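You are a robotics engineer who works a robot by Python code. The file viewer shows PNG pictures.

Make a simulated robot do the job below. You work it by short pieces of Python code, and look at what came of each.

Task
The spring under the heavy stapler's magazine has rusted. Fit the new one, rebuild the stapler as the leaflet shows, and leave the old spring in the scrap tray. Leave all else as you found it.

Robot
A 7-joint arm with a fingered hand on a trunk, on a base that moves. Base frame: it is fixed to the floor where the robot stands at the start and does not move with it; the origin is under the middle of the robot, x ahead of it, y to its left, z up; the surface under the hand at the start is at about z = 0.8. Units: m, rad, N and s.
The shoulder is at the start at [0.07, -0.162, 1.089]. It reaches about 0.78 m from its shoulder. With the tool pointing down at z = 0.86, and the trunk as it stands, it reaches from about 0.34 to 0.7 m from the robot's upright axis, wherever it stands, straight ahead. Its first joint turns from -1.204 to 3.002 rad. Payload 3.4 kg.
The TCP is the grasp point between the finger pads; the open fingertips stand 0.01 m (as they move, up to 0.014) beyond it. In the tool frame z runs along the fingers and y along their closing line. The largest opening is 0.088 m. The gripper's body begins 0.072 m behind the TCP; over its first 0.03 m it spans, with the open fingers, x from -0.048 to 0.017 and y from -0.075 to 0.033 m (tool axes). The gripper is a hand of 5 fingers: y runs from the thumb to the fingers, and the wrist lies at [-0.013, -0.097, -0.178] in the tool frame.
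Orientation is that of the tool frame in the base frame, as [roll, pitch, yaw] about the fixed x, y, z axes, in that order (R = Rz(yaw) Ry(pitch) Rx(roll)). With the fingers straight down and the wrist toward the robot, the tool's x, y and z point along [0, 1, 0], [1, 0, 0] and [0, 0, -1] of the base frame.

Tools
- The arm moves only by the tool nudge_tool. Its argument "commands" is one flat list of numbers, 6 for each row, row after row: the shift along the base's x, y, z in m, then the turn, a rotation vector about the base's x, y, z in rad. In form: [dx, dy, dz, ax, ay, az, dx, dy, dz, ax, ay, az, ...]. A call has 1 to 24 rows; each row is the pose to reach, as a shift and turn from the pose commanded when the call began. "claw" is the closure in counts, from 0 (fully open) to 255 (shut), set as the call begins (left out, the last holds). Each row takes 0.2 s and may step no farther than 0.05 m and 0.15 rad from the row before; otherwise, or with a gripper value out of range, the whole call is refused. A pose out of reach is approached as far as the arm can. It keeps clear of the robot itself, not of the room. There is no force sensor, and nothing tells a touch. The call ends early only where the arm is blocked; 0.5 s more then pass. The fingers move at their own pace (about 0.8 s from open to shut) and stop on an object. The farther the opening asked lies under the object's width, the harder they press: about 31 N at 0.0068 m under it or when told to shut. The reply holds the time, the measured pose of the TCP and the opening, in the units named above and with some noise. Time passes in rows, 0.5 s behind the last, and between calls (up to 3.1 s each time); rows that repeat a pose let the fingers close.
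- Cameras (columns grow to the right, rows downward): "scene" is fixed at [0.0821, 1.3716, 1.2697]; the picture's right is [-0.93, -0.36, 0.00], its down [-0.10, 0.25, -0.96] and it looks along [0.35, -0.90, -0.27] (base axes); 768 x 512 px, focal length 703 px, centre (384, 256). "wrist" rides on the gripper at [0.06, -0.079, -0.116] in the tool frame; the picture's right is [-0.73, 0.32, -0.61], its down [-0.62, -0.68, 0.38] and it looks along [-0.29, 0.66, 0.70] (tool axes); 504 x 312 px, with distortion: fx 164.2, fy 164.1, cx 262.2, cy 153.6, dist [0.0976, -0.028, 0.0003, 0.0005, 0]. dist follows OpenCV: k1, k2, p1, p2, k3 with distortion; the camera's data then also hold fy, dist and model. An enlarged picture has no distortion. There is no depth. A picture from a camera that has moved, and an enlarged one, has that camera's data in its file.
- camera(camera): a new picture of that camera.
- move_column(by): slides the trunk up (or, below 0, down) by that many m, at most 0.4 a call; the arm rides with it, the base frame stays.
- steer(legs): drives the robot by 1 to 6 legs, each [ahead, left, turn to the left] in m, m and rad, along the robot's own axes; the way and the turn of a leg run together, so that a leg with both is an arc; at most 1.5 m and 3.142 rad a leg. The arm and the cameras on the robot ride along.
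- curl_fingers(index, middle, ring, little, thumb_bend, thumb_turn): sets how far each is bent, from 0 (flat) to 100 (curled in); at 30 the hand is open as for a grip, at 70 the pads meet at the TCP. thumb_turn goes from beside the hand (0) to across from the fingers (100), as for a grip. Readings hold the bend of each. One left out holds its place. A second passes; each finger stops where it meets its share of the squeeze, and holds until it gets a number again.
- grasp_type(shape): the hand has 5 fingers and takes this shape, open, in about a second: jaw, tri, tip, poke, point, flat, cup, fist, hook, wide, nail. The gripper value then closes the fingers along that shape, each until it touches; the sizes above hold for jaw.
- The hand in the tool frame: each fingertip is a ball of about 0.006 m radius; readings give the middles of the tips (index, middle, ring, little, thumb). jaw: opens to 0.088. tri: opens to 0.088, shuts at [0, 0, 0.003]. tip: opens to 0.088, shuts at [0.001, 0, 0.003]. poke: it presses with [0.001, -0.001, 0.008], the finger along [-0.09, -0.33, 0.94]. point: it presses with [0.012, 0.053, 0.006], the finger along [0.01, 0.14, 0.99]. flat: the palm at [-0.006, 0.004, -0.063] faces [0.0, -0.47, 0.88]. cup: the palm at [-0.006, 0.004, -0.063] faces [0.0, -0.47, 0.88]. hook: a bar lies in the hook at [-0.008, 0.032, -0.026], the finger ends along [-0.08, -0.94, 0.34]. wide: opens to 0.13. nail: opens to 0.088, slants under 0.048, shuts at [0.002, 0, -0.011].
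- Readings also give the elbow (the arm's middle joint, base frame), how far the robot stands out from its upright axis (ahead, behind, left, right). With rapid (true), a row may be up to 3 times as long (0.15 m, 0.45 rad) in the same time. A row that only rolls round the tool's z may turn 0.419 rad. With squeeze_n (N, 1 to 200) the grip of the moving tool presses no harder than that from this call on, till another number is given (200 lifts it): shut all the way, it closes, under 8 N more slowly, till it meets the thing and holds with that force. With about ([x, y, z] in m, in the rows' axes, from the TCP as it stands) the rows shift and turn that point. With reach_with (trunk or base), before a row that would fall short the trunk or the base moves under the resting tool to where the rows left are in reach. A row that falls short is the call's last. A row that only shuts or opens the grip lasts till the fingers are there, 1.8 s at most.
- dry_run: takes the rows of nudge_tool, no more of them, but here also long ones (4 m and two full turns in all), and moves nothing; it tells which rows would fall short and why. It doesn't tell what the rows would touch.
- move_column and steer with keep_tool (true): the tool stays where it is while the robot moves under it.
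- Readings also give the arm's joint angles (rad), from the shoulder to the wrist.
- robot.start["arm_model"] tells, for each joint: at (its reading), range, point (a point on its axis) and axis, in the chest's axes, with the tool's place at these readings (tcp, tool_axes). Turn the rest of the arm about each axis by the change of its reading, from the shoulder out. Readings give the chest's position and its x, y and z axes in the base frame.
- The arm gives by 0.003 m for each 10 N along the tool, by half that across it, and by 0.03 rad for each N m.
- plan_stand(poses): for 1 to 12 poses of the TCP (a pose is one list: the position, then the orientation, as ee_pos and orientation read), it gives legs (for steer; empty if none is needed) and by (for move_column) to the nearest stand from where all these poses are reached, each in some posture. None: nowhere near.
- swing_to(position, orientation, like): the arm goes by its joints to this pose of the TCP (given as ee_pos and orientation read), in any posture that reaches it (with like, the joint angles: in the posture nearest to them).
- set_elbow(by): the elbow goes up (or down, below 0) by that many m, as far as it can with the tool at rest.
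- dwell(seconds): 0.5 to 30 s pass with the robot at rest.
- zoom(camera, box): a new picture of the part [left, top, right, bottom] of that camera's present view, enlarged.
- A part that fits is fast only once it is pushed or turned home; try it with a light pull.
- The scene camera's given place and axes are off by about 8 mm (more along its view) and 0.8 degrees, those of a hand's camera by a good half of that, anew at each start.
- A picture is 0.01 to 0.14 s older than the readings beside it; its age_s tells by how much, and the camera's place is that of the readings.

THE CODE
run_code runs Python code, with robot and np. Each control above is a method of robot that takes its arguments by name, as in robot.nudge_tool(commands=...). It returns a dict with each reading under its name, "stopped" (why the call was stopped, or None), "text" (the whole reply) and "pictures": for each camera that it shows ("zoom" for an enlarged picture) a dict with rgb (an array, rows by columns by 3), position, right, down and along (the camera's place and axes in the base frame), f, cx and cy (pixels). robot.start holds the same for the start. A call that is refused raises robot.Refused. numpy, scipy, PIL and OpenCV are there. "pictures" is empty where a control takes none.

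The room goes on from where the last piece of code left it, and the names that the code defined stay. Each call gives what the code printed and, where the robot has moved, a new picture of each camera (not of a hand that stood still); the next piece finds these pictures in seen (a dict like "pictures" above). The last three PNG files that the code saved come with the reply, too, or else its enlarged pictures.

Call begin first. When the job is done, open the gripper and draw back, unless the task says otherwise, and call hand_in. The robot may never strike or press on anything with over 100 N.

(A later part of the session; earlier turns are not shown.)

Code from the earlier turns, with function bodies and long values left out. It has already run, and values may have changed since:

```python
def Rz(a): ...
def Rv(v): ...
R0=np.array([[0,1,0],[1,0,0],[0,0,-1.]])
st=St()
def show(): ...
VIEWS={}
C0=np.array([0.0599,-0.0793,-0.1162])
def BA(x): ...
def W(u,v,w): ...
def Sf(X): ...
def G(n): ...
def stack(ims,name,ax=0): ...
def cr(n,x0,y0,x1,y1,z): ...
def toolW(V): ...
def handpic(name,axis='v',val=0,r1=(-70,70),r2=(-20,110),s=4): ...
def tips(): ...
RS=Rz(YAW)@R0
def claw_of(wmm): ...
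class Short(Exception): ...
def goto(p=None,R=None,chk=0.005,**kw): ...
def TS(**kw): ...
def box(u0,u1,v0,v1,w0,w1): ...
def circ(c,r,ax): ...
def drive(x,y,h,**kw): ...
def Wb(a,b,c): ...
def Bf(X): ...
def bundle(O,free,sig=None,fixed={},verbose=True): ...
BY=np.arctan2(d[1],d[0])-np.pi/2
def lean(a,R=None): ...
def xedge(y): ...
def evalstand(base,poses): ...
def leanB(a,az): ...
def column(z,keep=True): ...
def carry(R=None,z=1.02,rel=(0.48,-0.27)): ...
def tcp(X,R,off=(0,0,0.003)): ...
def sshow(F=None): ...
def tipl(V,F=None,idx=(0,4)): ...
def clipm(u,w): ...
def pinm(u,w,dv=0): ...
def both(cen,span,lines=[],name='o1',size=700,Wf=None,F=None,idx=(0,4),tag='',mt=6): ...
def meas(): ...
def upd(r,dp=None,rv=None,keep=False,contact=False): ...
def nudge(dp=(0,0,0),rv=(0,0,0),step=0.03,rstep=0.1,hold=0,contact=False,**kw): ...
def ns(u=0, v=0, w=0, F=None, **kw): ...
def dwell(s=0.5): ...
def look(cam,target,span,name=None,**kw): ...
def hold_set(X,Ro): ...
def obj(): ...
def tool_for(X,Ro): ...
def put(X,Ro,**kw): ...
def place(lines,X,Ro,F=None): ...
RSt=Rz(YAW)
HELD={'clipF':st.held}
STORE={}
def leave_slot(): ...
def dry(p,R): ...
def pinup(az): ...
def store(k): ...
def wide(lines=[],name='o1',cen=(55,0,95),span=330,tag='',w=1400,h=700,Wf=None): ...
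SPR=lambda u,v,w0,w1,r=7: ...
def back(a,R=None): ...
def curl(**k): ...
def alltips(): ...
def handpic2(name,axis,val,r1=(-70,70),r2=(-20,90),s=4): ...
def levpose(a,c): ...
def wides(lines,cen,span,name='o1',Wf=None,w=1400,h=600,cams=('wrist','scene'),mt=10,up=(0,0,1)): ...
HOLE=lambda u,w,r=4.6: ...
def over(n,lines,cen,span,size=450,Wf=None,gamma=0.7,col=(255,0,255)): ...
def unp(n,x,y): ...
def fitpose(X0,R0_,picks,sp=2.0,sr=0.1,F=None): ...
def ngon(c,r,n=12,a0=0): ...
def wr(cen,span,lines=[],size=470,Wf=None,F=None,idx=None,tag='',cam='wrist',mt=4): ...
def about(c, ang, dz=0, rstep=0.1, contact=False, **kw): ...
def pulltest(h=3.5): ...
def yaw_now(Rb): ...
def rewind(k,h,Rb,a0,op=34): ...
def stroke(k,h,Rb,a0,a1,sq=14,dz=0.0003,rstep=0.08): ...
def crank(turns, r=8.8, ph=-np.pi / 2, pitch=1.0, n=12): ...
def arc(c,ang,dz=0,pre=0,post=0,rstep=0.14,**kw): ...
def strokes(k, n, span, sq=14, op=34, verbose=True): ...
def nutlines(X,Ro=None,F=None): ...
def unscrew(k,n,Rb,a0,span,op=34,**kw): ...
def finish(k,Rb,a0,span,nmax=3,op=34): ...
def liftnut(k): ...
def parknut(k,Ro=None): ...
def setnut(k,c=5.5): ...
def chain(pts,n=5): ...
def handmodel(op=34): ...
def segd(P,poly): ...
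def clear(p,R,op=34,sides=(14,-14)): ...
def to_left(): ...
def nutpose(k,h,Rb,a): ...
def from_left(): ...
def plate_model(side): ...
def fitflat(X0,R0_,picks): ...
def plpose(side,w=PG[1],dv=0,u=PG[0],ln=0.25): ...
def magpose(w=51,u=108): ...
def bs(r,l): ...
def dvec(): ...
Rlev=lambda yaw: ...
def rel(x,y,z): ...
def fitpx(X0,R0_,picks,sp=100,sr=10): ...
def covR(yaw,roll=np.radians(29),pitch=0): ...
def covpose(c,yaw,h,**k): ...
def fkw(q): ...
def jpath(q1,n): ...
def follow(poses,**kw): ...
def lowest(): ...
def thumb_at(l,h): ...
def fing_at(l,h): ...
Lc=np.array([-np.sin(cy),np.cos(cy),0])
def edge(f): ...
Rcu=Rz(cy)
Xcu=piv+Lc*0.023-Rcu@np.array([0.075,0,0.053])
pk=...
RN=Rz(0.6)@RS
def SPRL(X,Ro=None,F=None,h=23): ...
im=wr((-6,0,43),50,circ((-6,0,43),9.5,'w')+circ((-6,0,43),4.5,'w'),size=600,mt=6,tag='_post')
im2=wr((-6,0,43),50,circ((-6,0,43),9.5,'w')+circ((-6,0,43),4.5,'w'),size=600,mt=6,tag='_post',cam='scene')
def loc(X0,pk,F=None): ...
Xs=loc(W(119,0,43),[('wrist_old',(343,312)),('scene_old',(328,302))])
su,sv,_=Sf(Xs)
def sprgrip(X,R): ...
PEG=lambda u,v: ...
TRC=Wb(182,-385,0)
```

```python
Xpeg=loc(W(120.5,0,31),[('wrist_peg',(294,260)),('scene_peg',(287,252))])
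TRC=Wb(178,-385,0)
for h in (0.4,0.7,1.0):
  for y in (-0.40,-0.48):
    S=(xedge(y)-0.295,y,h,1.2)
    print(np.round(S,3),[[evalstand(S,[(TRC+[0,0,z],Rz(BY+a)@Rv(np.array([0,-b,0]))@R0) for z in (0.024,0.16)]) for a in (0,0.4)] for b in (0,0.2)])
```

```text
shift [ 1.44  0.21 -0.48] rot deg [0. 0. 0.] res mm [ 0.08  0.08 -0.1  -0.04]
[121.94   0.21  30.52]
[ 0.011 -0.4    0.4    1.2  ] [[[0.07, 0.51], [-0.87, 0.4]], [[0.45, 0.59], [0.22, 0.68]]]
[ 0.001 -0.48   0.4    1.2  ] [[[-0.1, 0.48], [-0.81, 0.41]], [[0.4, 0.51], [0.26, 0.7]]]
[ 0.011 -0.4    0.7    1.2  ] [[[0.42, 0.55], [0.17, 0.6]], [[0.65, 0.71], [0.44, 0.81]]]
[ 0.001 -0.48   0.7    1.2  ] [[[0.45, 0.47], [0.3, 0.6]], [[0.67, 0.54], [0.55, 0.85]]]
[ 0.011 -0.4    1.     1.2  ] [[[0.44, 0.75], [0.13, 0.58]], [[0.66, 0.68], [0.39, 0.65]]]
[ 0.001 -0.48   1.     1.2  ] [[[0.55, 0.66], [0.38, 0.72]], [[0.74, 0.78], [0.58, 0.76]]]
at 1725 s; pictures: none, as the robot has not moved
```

```python
ns(0,0,100,step=0.03); carry(Rz(0.3)@RS,z=1.01)
drive(0.04,0.2,-0.135); drive(-0.01,-0.35,-0.135); drive(0.0,-0.46,0.7); column(1.23)
RT=Rz(BY+0.1)@Rv(np.array([0,-0.1,0]))@R0
goto(Wb(60,-385,190),RT); goto(TRC+[0,0,0.16],RT); goto(TRC+[0,0,0.055],RT,step=0.015); show(); print(st.r['elbow'])
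TRAY=box(138,238,-445,-316,0,31)
wides(TRAY+SPRL(*obj(),Bf),(185,-385,30),260,name='o1',Wf=Wb,h=600)
```

```text
t 1746.0 p [ 0.7687 -0.5967  0.8555] rpy [3.038, 0.001, 1.527] w 0.0053 q [ 0.731  1.122 -1.023  0.885  0.88  -0.555  0.824] base [-0.0023, -0.4597, 0.702] chest z 1.2308
[0.4173, -0.6679, 1.1259]
at 1746 s; pictures: scene, wrist, o1.png
```

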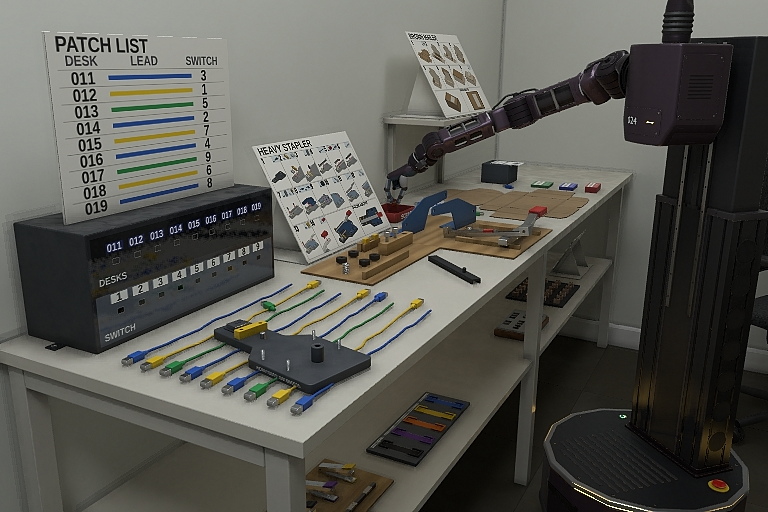

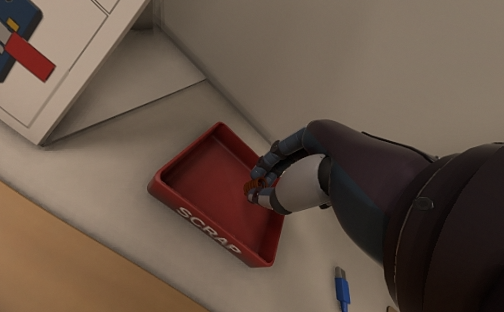

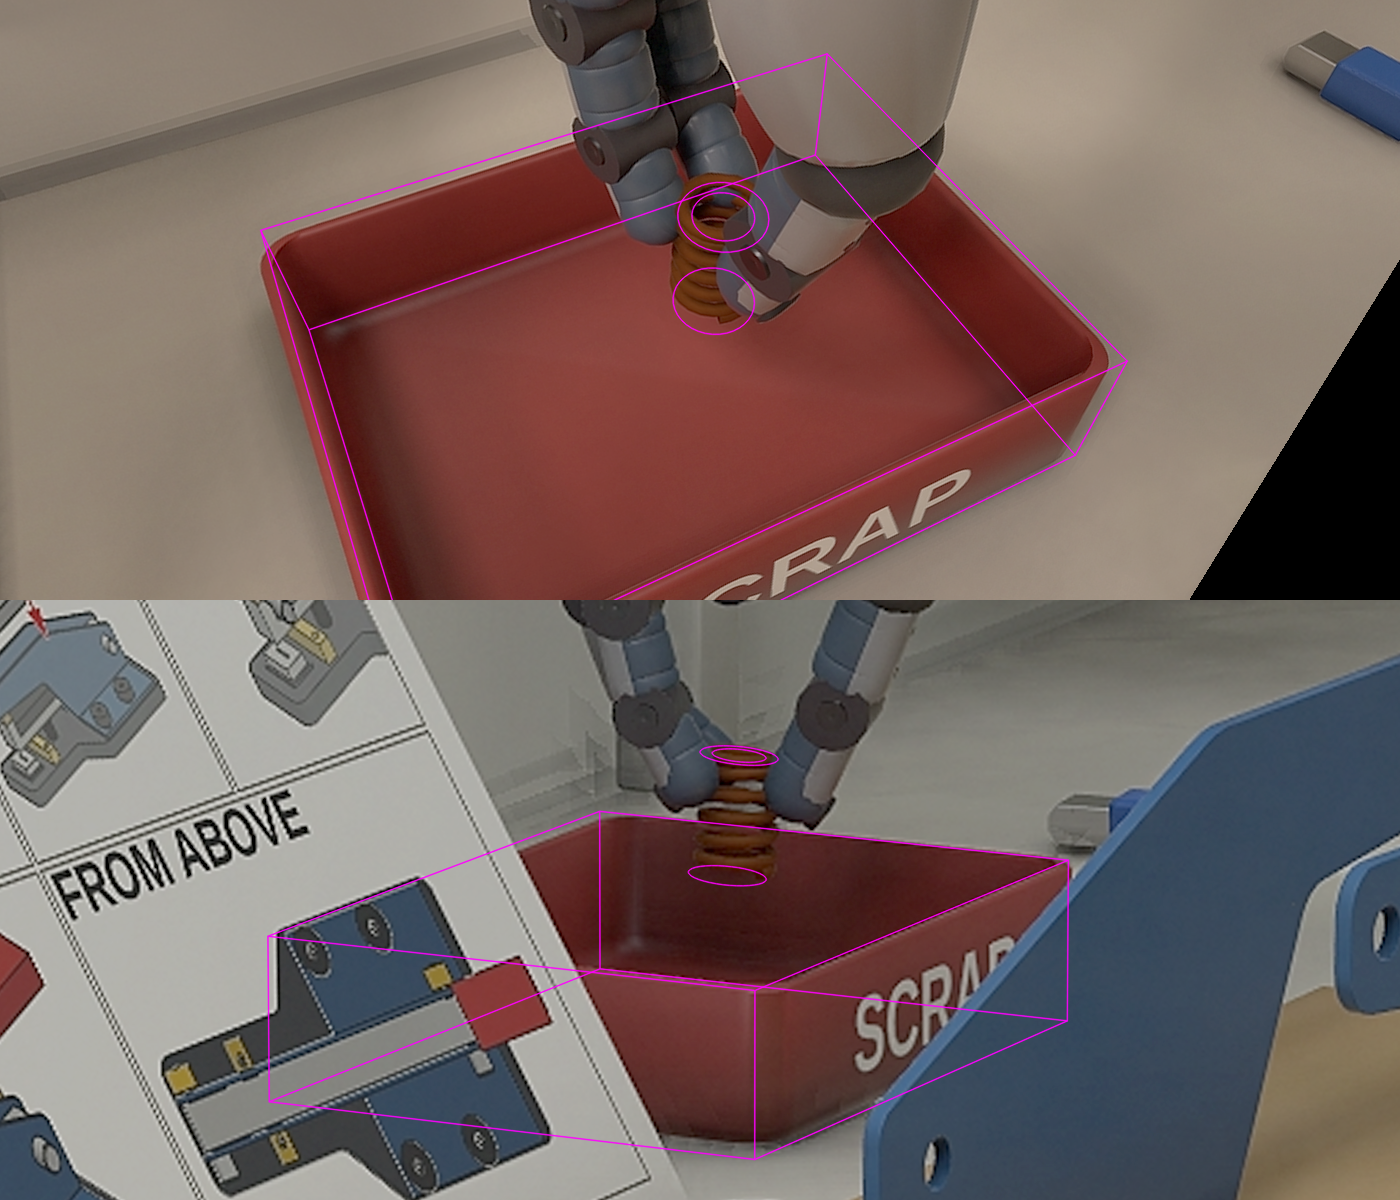

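```python
X,Ro=obj(); Ro=Rz(np.arctan2(Ro[1,0],Ro[0,0]))
Rh=Rv(st.R[:,0]*0.0)@st.R
p,R=tool_for(Wb(185,-383,30),obj()[1]); goto(p,R,step=0.01)
ns(0,0,-22,step=0.005)
for i in range(5):
    ns(0,0,-1.2,contact=True); print(Bf(obj()[0]).round(1),np.round(st.dev*1000,1))
    if st.dev[2]>0.0012: break
nudge(claw=claw_of(27),hold=3); ns(0,0,50,step=0.01)
wides([],(185,-385,20),240,name='o1',Wf=Wb,h=600)
```

```text
[ 185.4 -382.7    6.7] [ 1.2 -2.3  0.4]
[ 185.4 -382.7    5.5] [ 0.3 -1.3  0.9]
[ 185.4 -382.7    4.3] [ 0.8 -0.  -0.3]
[ 185.4 -382.7    3.1] [ 0.7 -0.2  1.6]
at 1753 s; pictures: scene, wrist, o1.png
```

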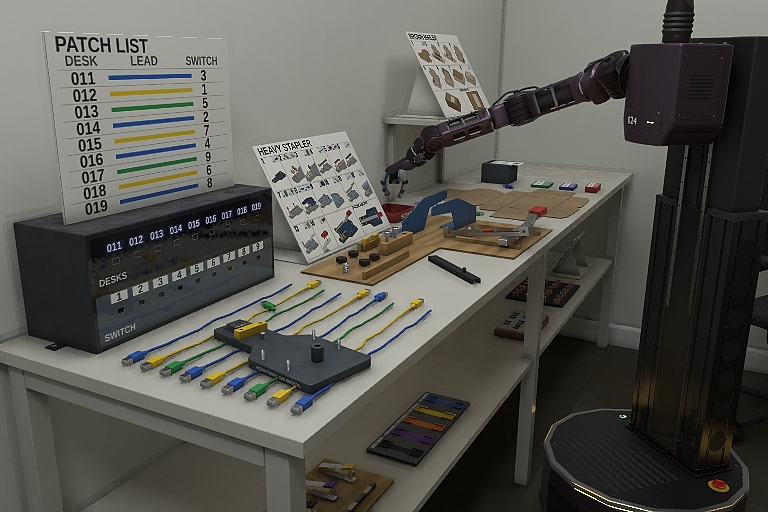

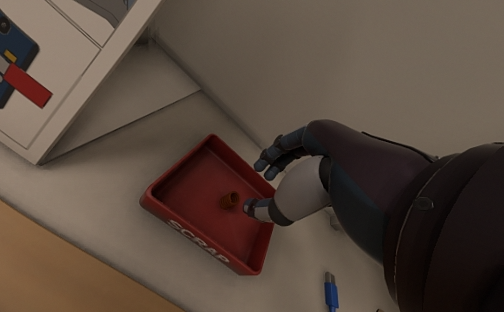

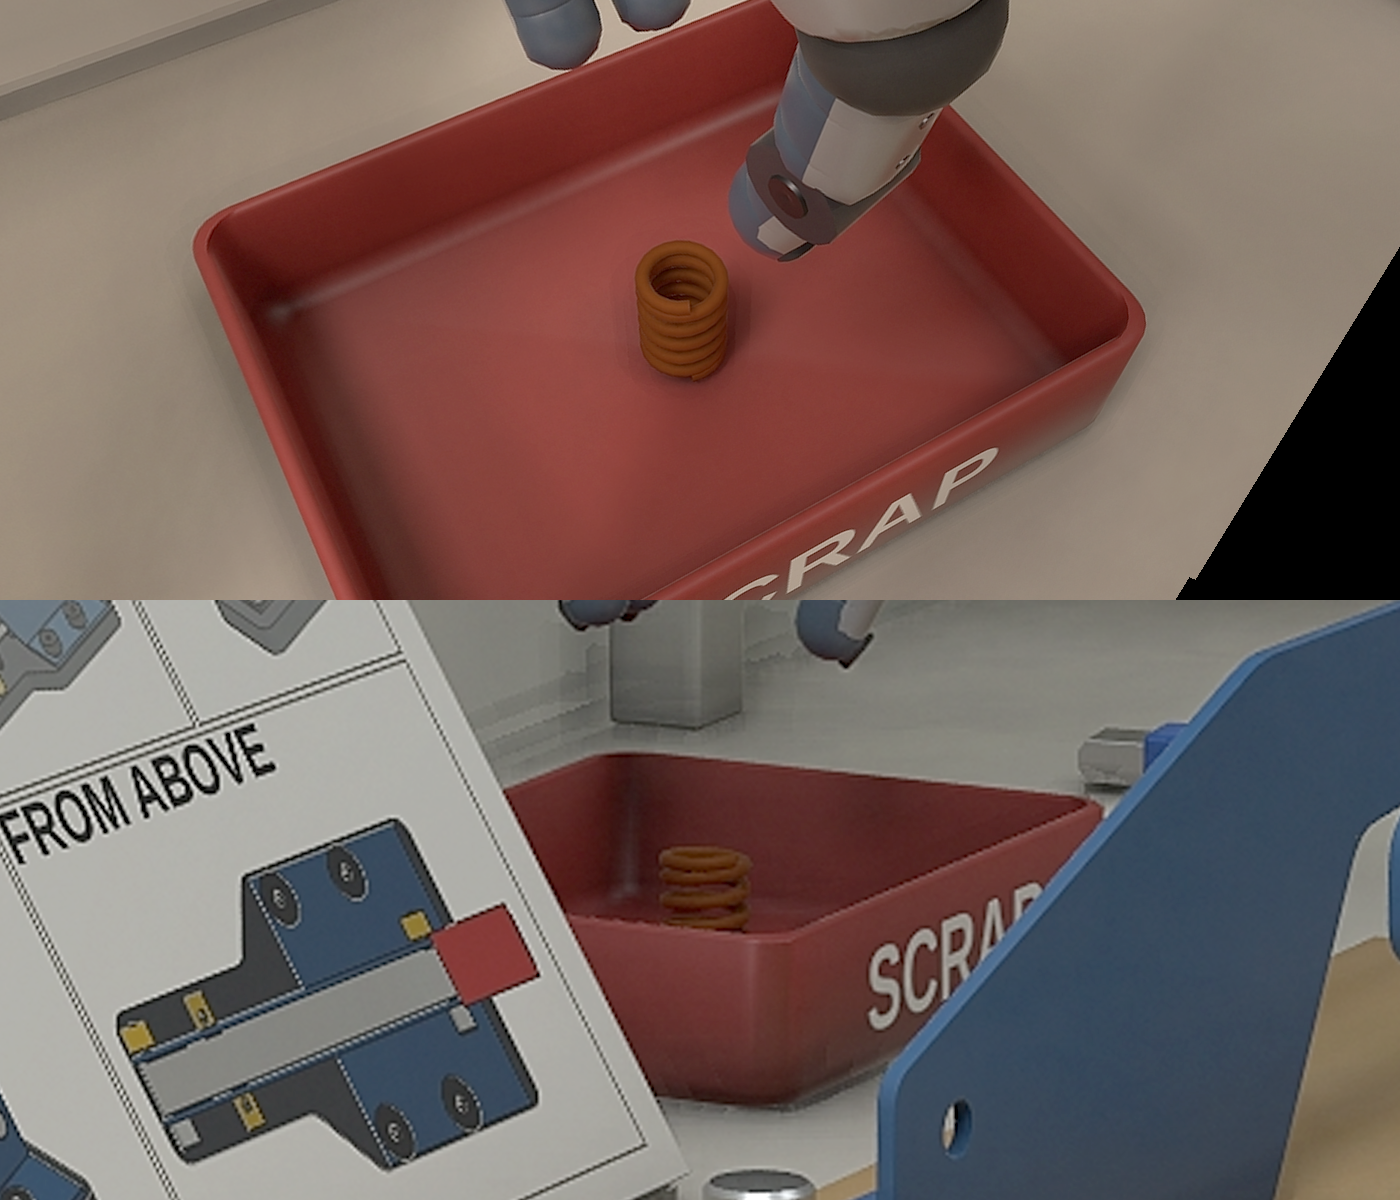

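```python
ns(0,0,110,step=0.03); goto(Wb(0,-330,210),Rz(BY+0.5)@R0); column(1.29)
drive(-0.05,-0.25,-0.135); print(Bf(st.p),st.q)
R=Rz(BY+0.5)@R0; goto(Wb(-50,-300,150),R); print(Bf(st.p+st.R@C0),st.q)
look('wrist',Wb(-165,-255,20),0.34,'FB1',w=1400,h=1100,maxt=10,savef=False,up=Rz(BY)@np.array([0,1,0]))
stack([(255*(VIEWS['FB1']['rgb']/255.)**0.75).astype(np.uint8)],'o1')
V=look('scene',Wb(-175,-230,25),0.30,'FB1s',w=1400,h=500,maxt=8,savef=False); stack([(255*(V['rgb']/255.)**0.75).astype(np.uint8)],'o2')
```

```text
[-254.1916 -581.7328  211.8598] [ 0.689  1.609 -1.086  1.95   0.853 -0.766  1.051]
[-147.0333 -284.6125  266.6454] [ 1.037  0.595 -1.164  1.189  1.107 -0.841  0.045]
at 1764 s; pictures: scene, wrist, o1.png, o2.png
```

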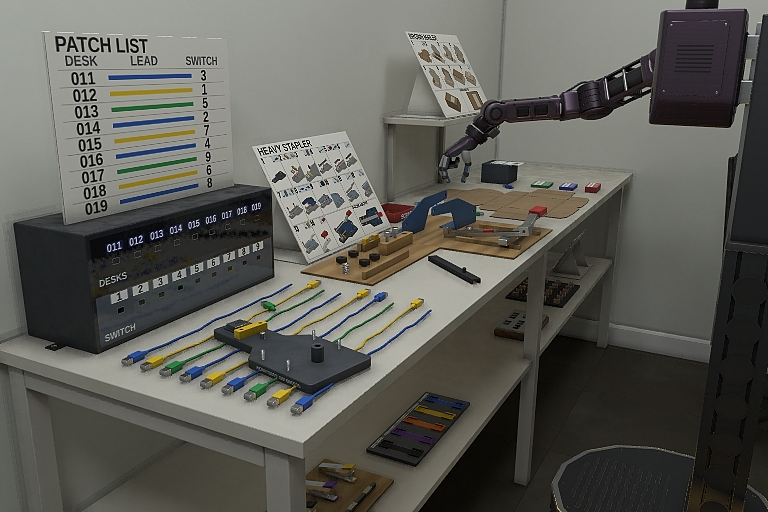

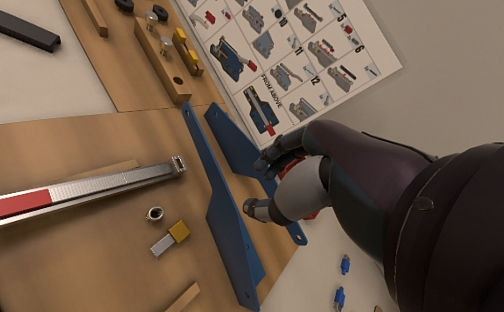

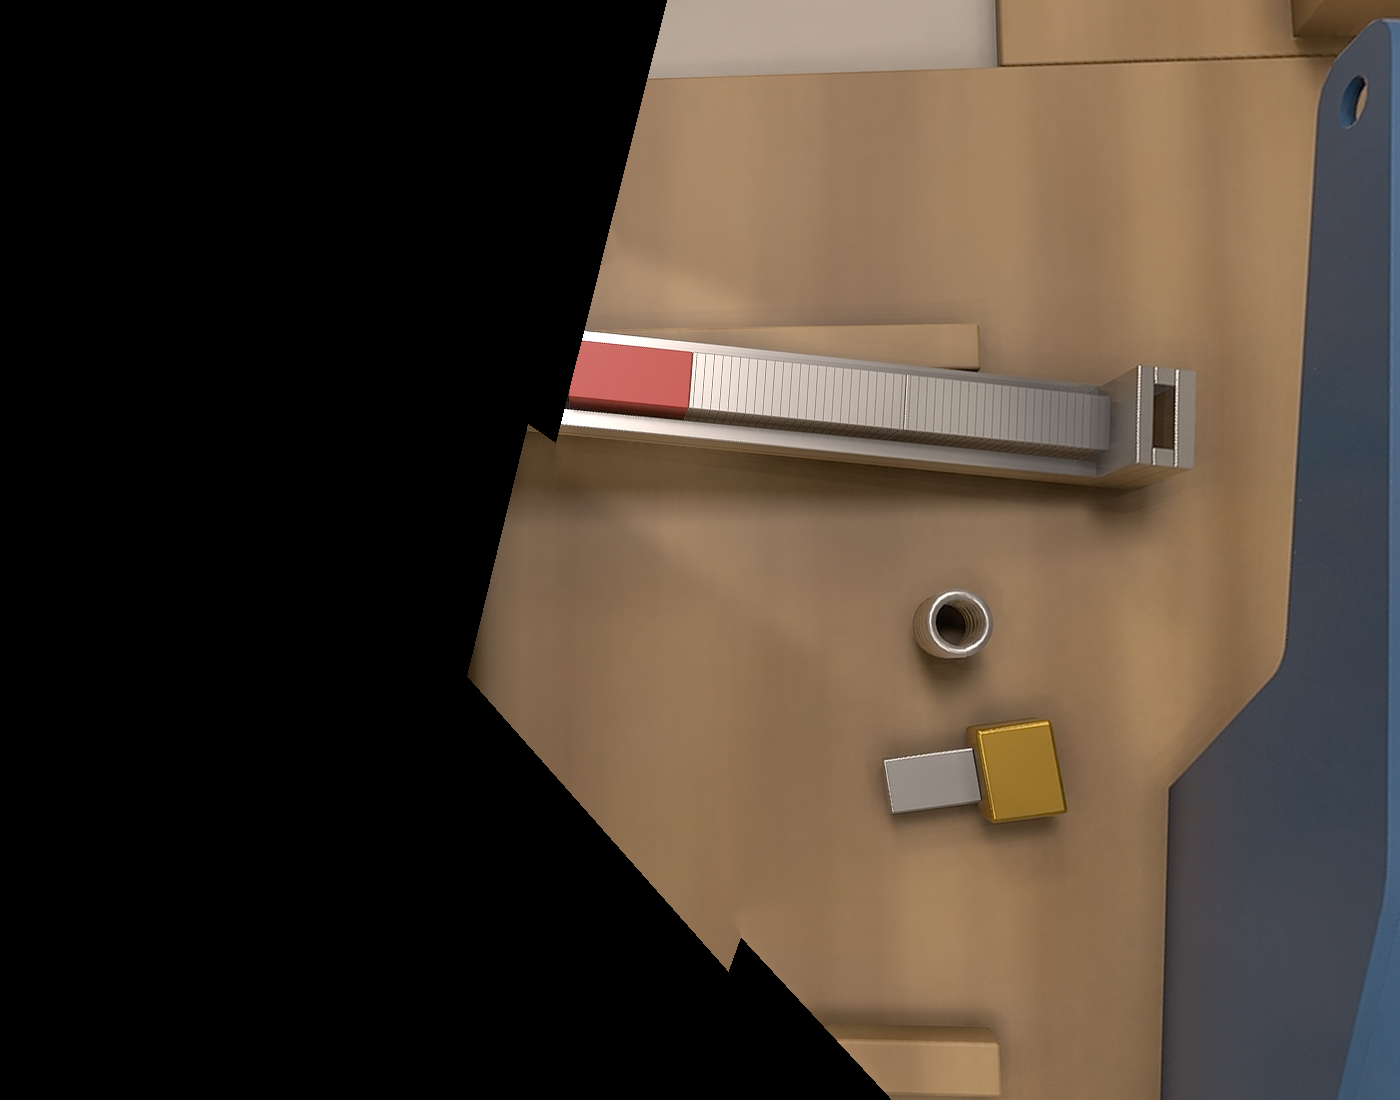

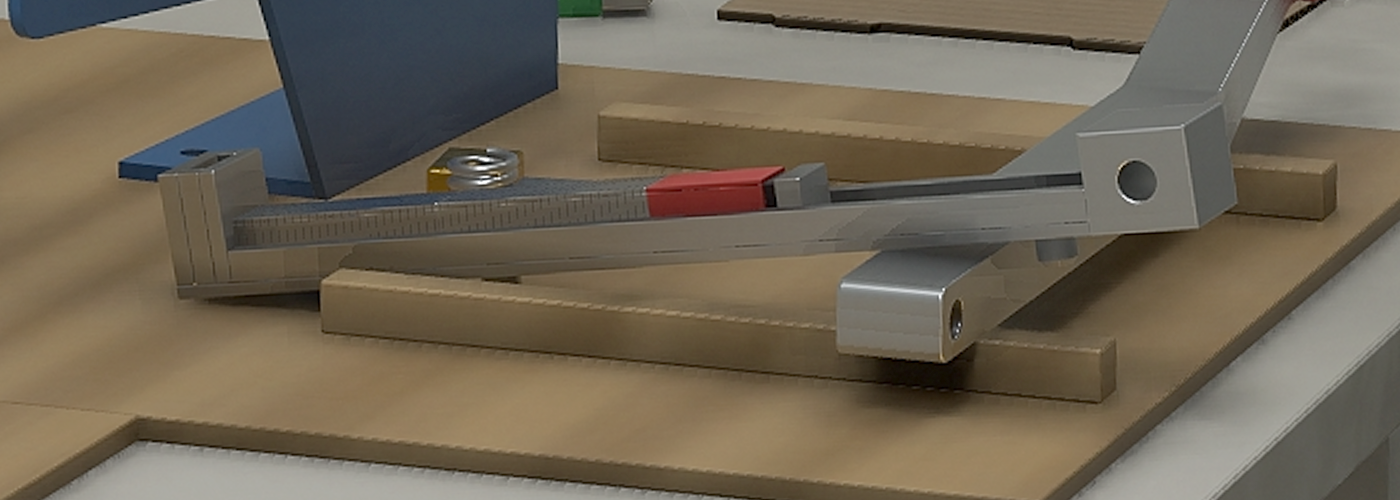

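```python
goto(Wb(-170,-300,190),Rz(BY+0.6)@R0)
look('wrist',Wb(-215,-240,30),0.30,'FB2',w=1400,h=900,maxt=10,savef=False,up=Rz(BY)@np.array([0,1,0]))
stack([(255*(VIEWS['FB2']['rgb']/255.)**0.75).astype(np.uint8)],'o2')
carry(RN,z=1.0); drive(0.065,0.14,-0.135); column(1.22)
Xn=Wb(-1,189.5,29.3)
goto(*sprgrip(Xn+[0,0,0.08],RN)); goto(*sprgrip(Xn+[0,0,0.02],RN),step=0.015)
both((-1,189.5,25),70,SPRL(Xn-[0,0,0.023],None,Bf),idx=(0,1,4),tag='_new',Wf=Wb,F=Bf)
```

```text
at 1776 s; pictures: scene, wrist, o2.png, o1.png
```

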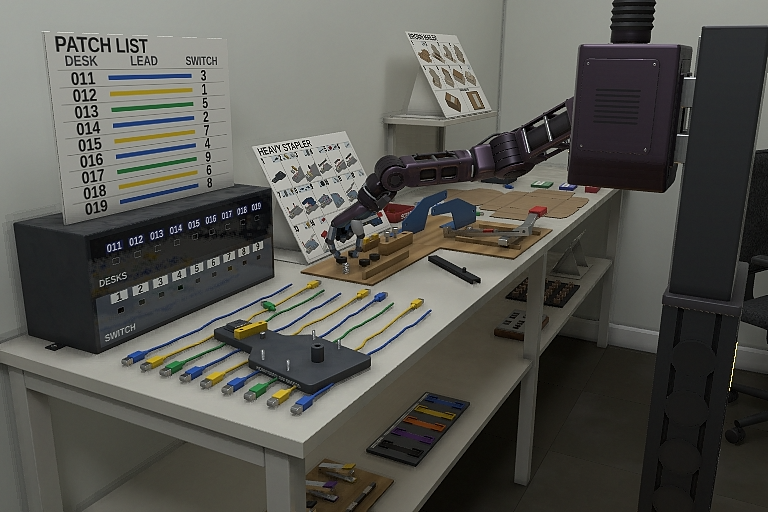

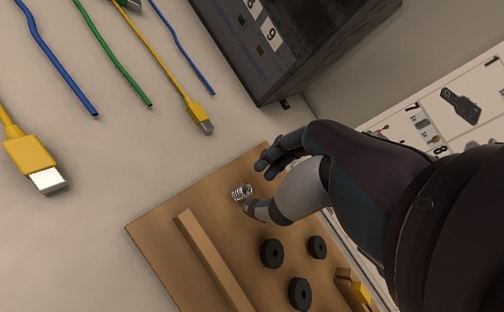

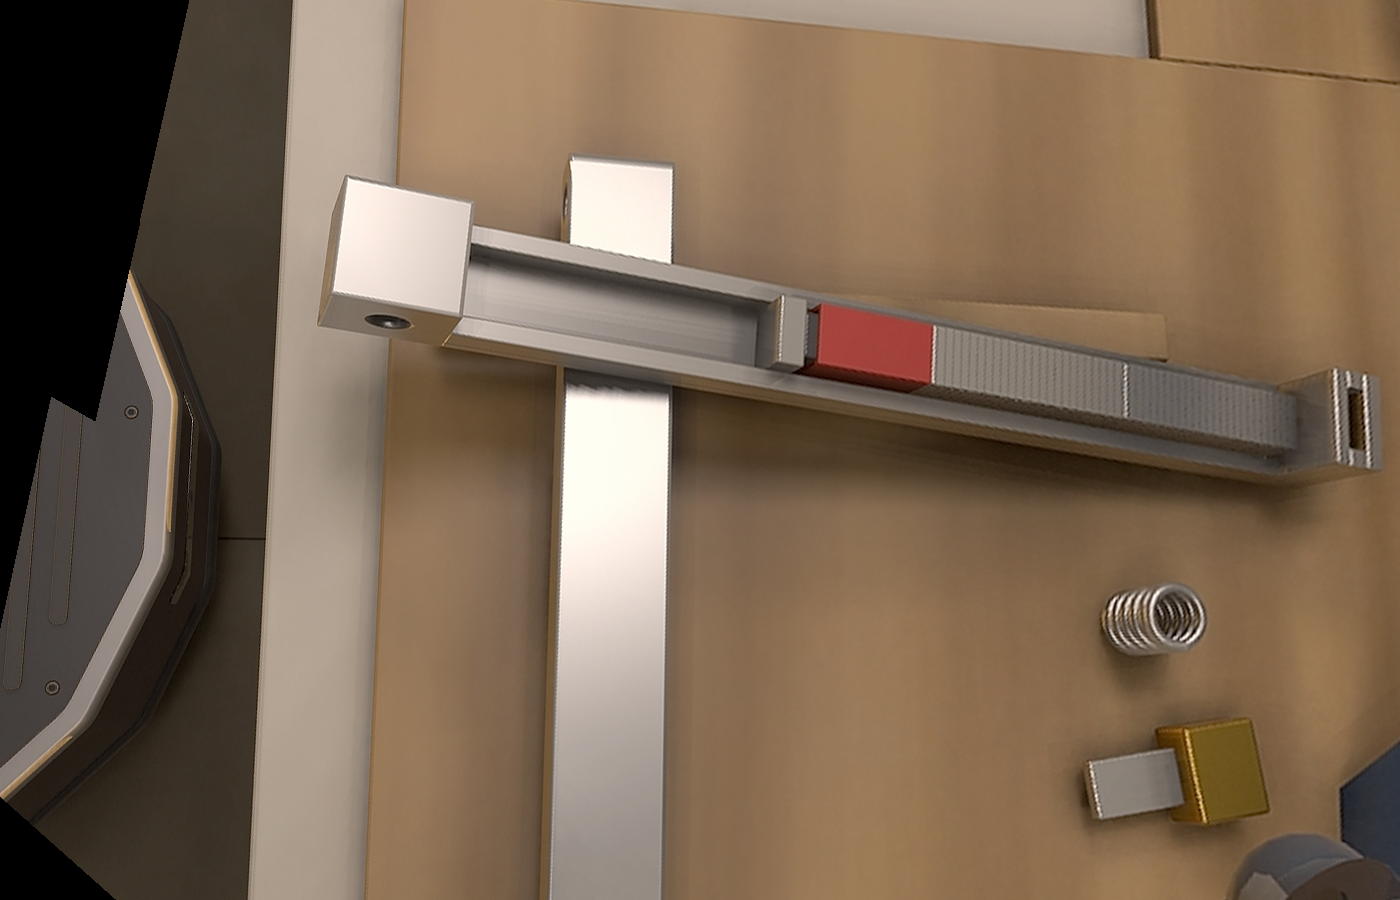

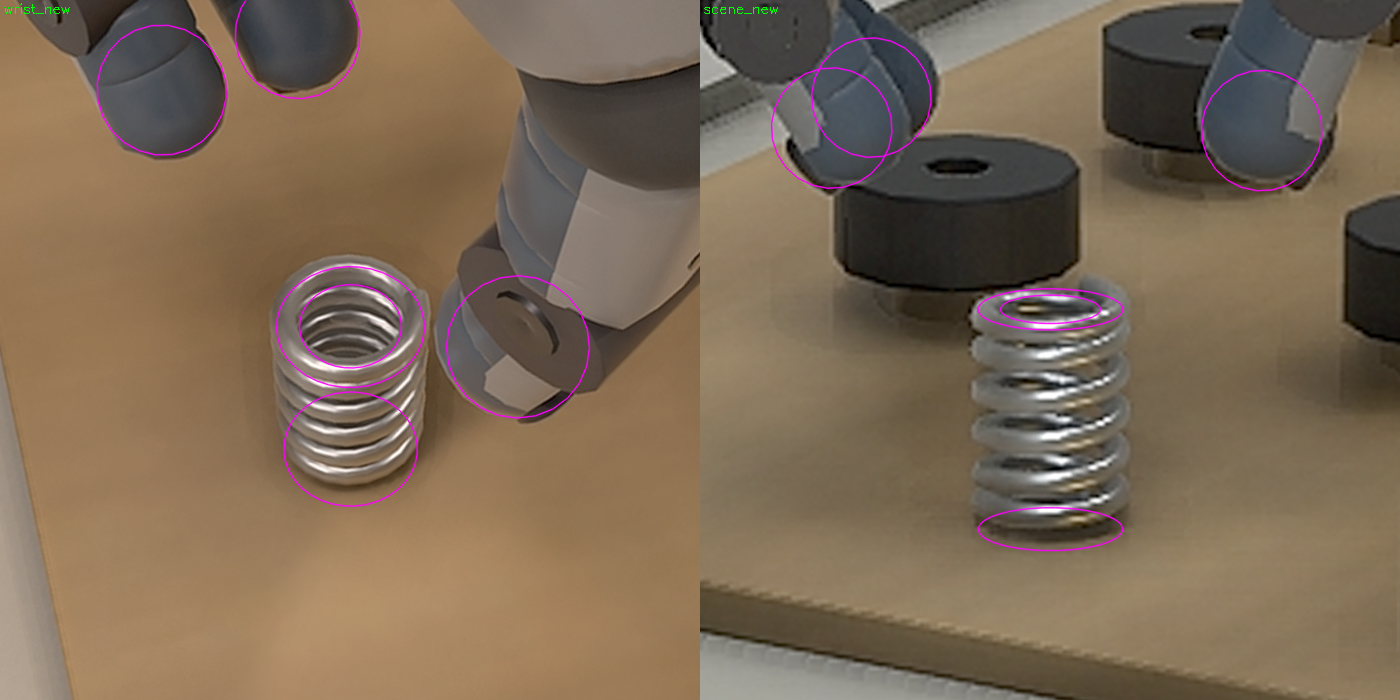

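```python
Xn=loc(Xn,[('wrist_new',(350,321)),('scene_new',(351,308))],Bf)
goto(*sprgrip(Xn+[0,0,0.005],RN),step=0.006); goto(*sprgrip(Xn-[0,0,0.0055],RN),step=0.003)
nudge(claw=255,squeeze_n=9,hold=5,contact=True); print(np.round(st.dev@RSt*1000,1),st.w); alltips()
hold_set(Xn-[0,0,0.0228],RSt)
ns(0,0,25,step=0.006); print(st.w)
both((-1,189.5,45),60,SPRL(*obj(),Bf),idx=(0,1,4),tag='_newup',Wf=Wb,F=Bf,size=600)
```

```text
shift [ 0.21 -0.12  0.12] rot deg [0. 0. 0.] res mm [ 0.1   0.17 -0.17 -0.1 ]
[ -0.82 189.34  29.42]
[0.2 0.4 0.7] 0.0069
[[7.1, 10.3, 3.0], [-7.6, 8.3, 3.4], [-21.2, -4.7, -54.1], [-30.0, -6.1, -58.1], [1.6, -10.5, 3.1]] [67.0, 68.0, 100.0, 100.0, 66.0, 100.0]
0.0069
at 1783 s; pictures: scene, wrist, o1.png
```

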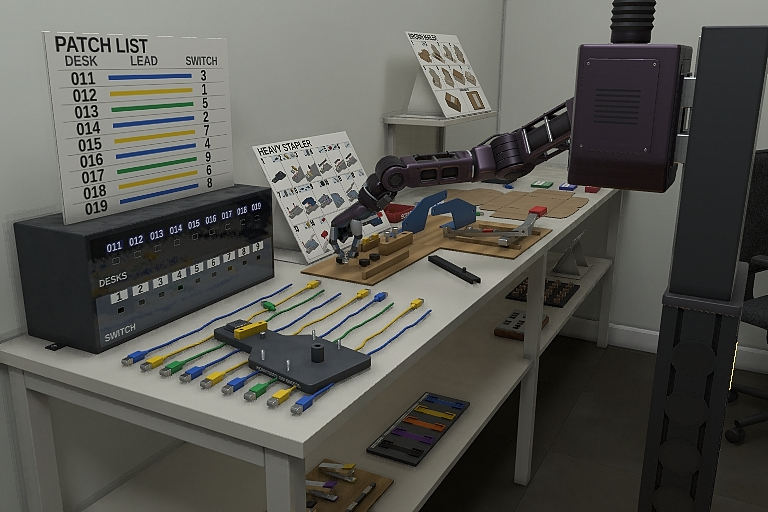

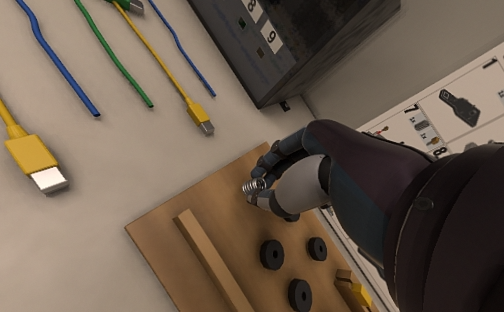

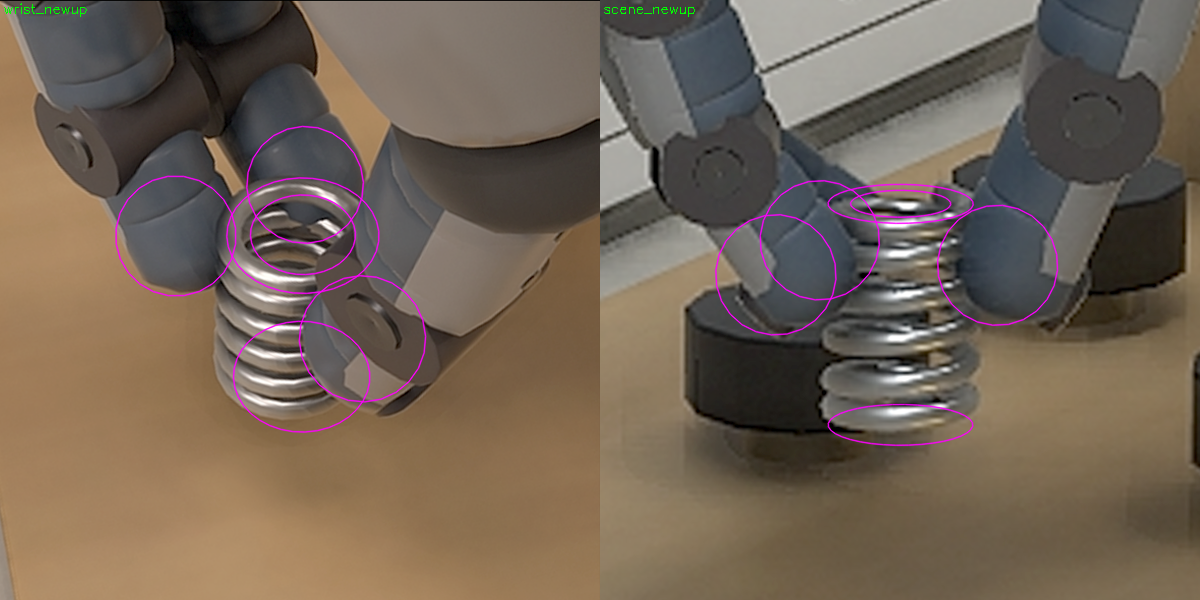

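```python
ns(0,0,90,step=0.025); carry(z=0.97); column(1.29); drive(0.13,0.68,-0.2)
PU,PV=121.6,0.3
put(W(PU,PV,100),RSt); put(W(PU,PV,36),RSt,step=0.012); show()
SP2=circ((0,0,1.4),6.4,'w')+circ((0,0,21.6),6.4,'w')+[[(0,0,0),(0,0,23)]]
both((PU,PV,42),50,place(SP2,*obj())+PEG(PU,PV),idx=None,tag='_ns1')
```

```text
t 1794.7 p [0.6382 0.4176 0.8561] rpy [3.138, -0.003, 1.824] w 0.0056 q [ 0.764  0.719 -1.166  1.41   0.836 -0.686  0.293] base [0.1352, 0.6811, -0.199] chest z 1.2864
at 1795 s; pictures: scene, wrist, o1.png
```

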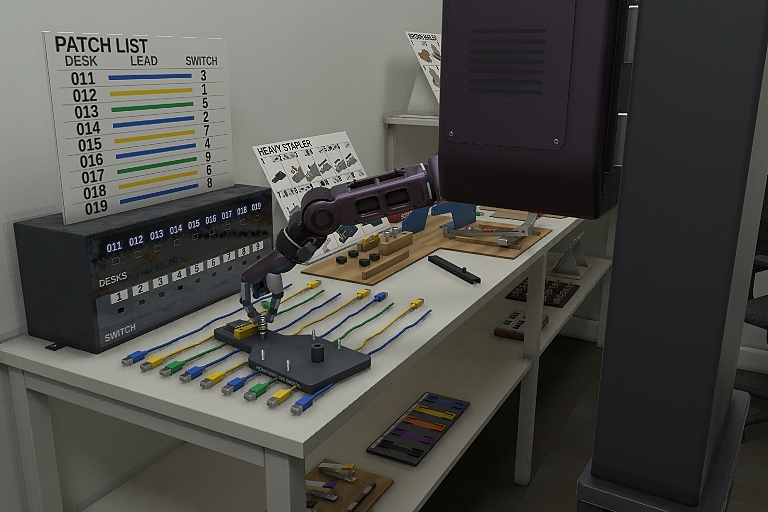

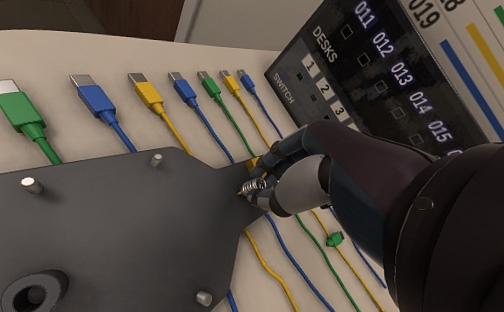

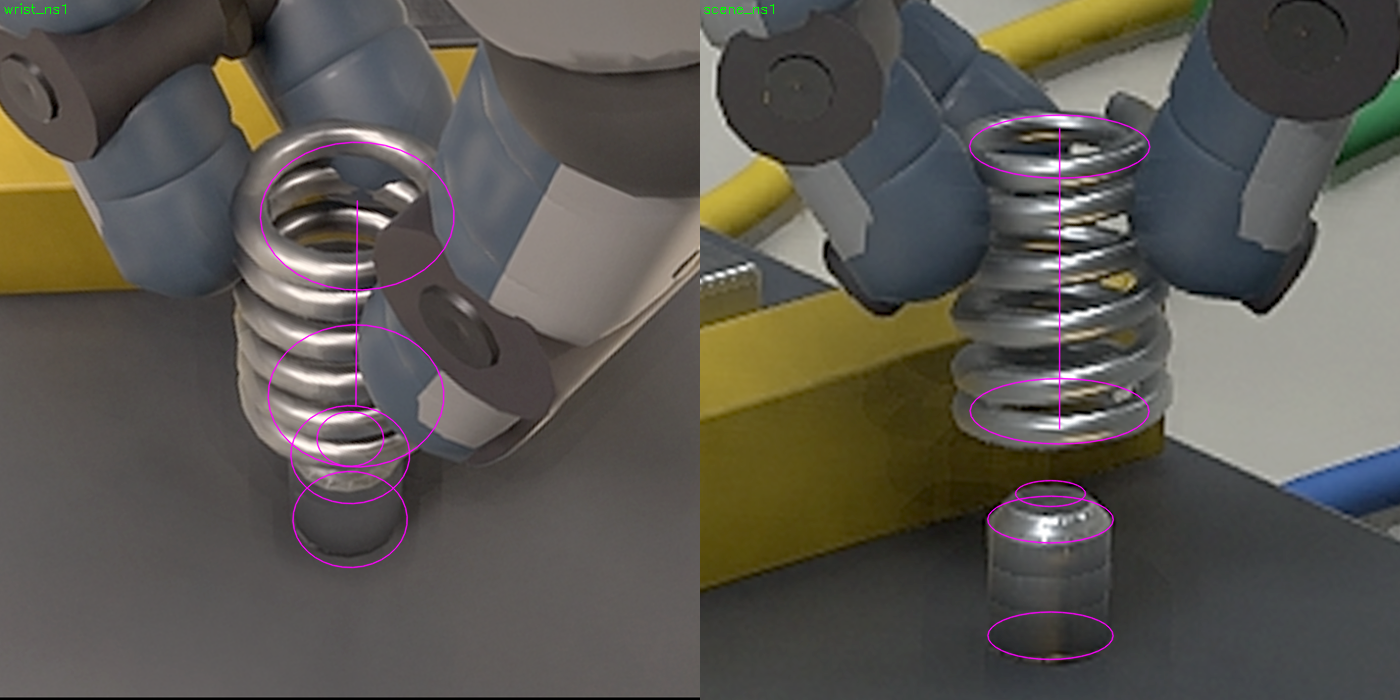

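```python
ns(1.3,-0.35,-2,contact=True); print(np.round(st.dev@RSt*1000,1))
for i in range(7):
    ns(0,0,-2,contact=True); print(round(Sf(obj()[0])[2],1),np.round(st.dev@RSt*1000,1),st.w)
    if st.dev[2]>0.0016: break
both((PU,PV,33),50,place(SP2,W(PU,PV,20),RSt),idx=None,size=600)
```

```text
[ 0.6 -0.1 -0.1]
32.0 [ 0.8 -0.1 -0.1] 0.0056
30.0 [ 0.1  0.2 -0.2] 0.0056
28.0 [ 0.3 -0.6  0.1] 0.0053
26.0 [0.2 0.2 0.4] 0.0047
24.0 [ 0.5 -0.1 -0.3] 0.0047
22.0 [0.6 0.6 0.1] 0.0047
20.0 [1.2 0.  1. ] 0.0047
at 1799 s; pictures: scene, wrist, o1.png
```

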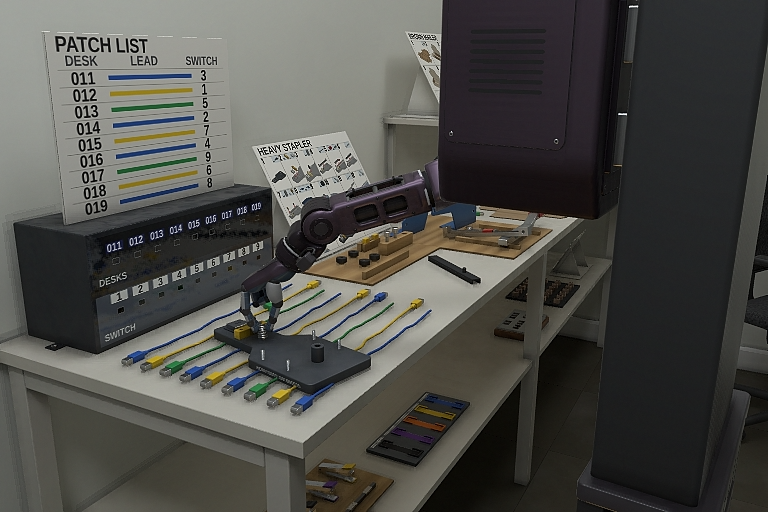

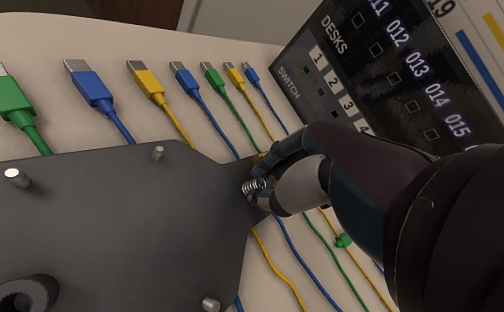

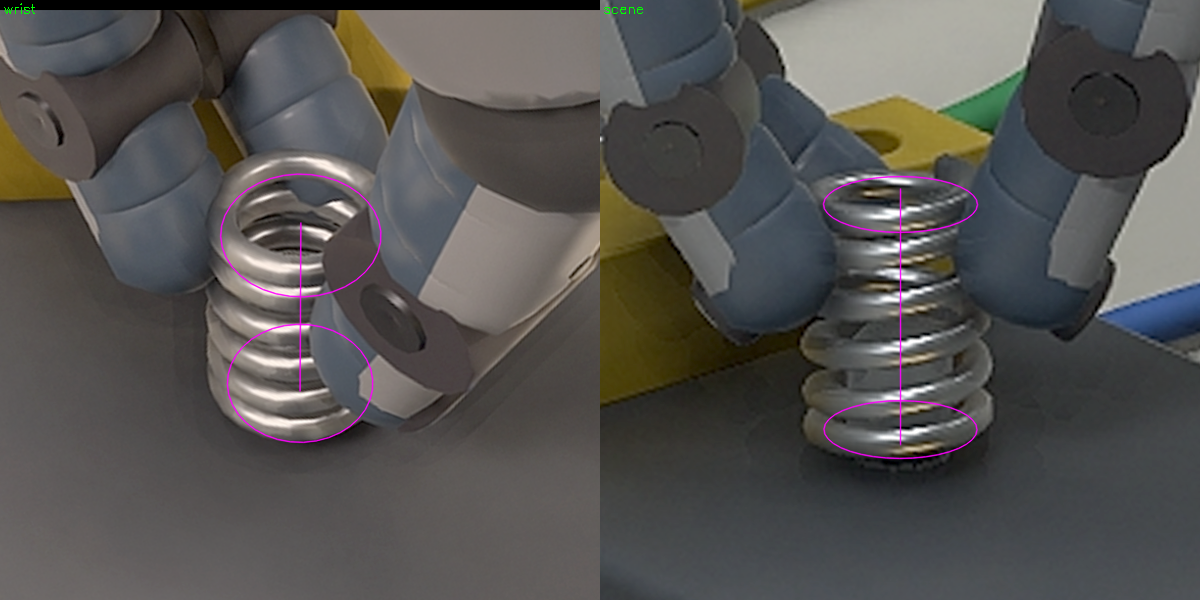

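```python
ns(0,0,-1.5,contact=True); print(np.round(st.dev@RSt*1000,1))
ns(0,0,0.8,contact=True)
nudge(claw=claw_of(25),hold=3); ns(0,0,25,step=0.006)
both((119,0,38),70,SPRL(W(119,0,20)),idx=None,tag='_newon')
a=over('scene_old',[],(119,0,38),70,700); stack([a,over('scene_newon',[],(119,0,38),70,700)],'o2',1)
```

```text
[ 1.  -0.   1.6]
at 1804 s; pictures: scene, wrist, o1.png, o2.png
```

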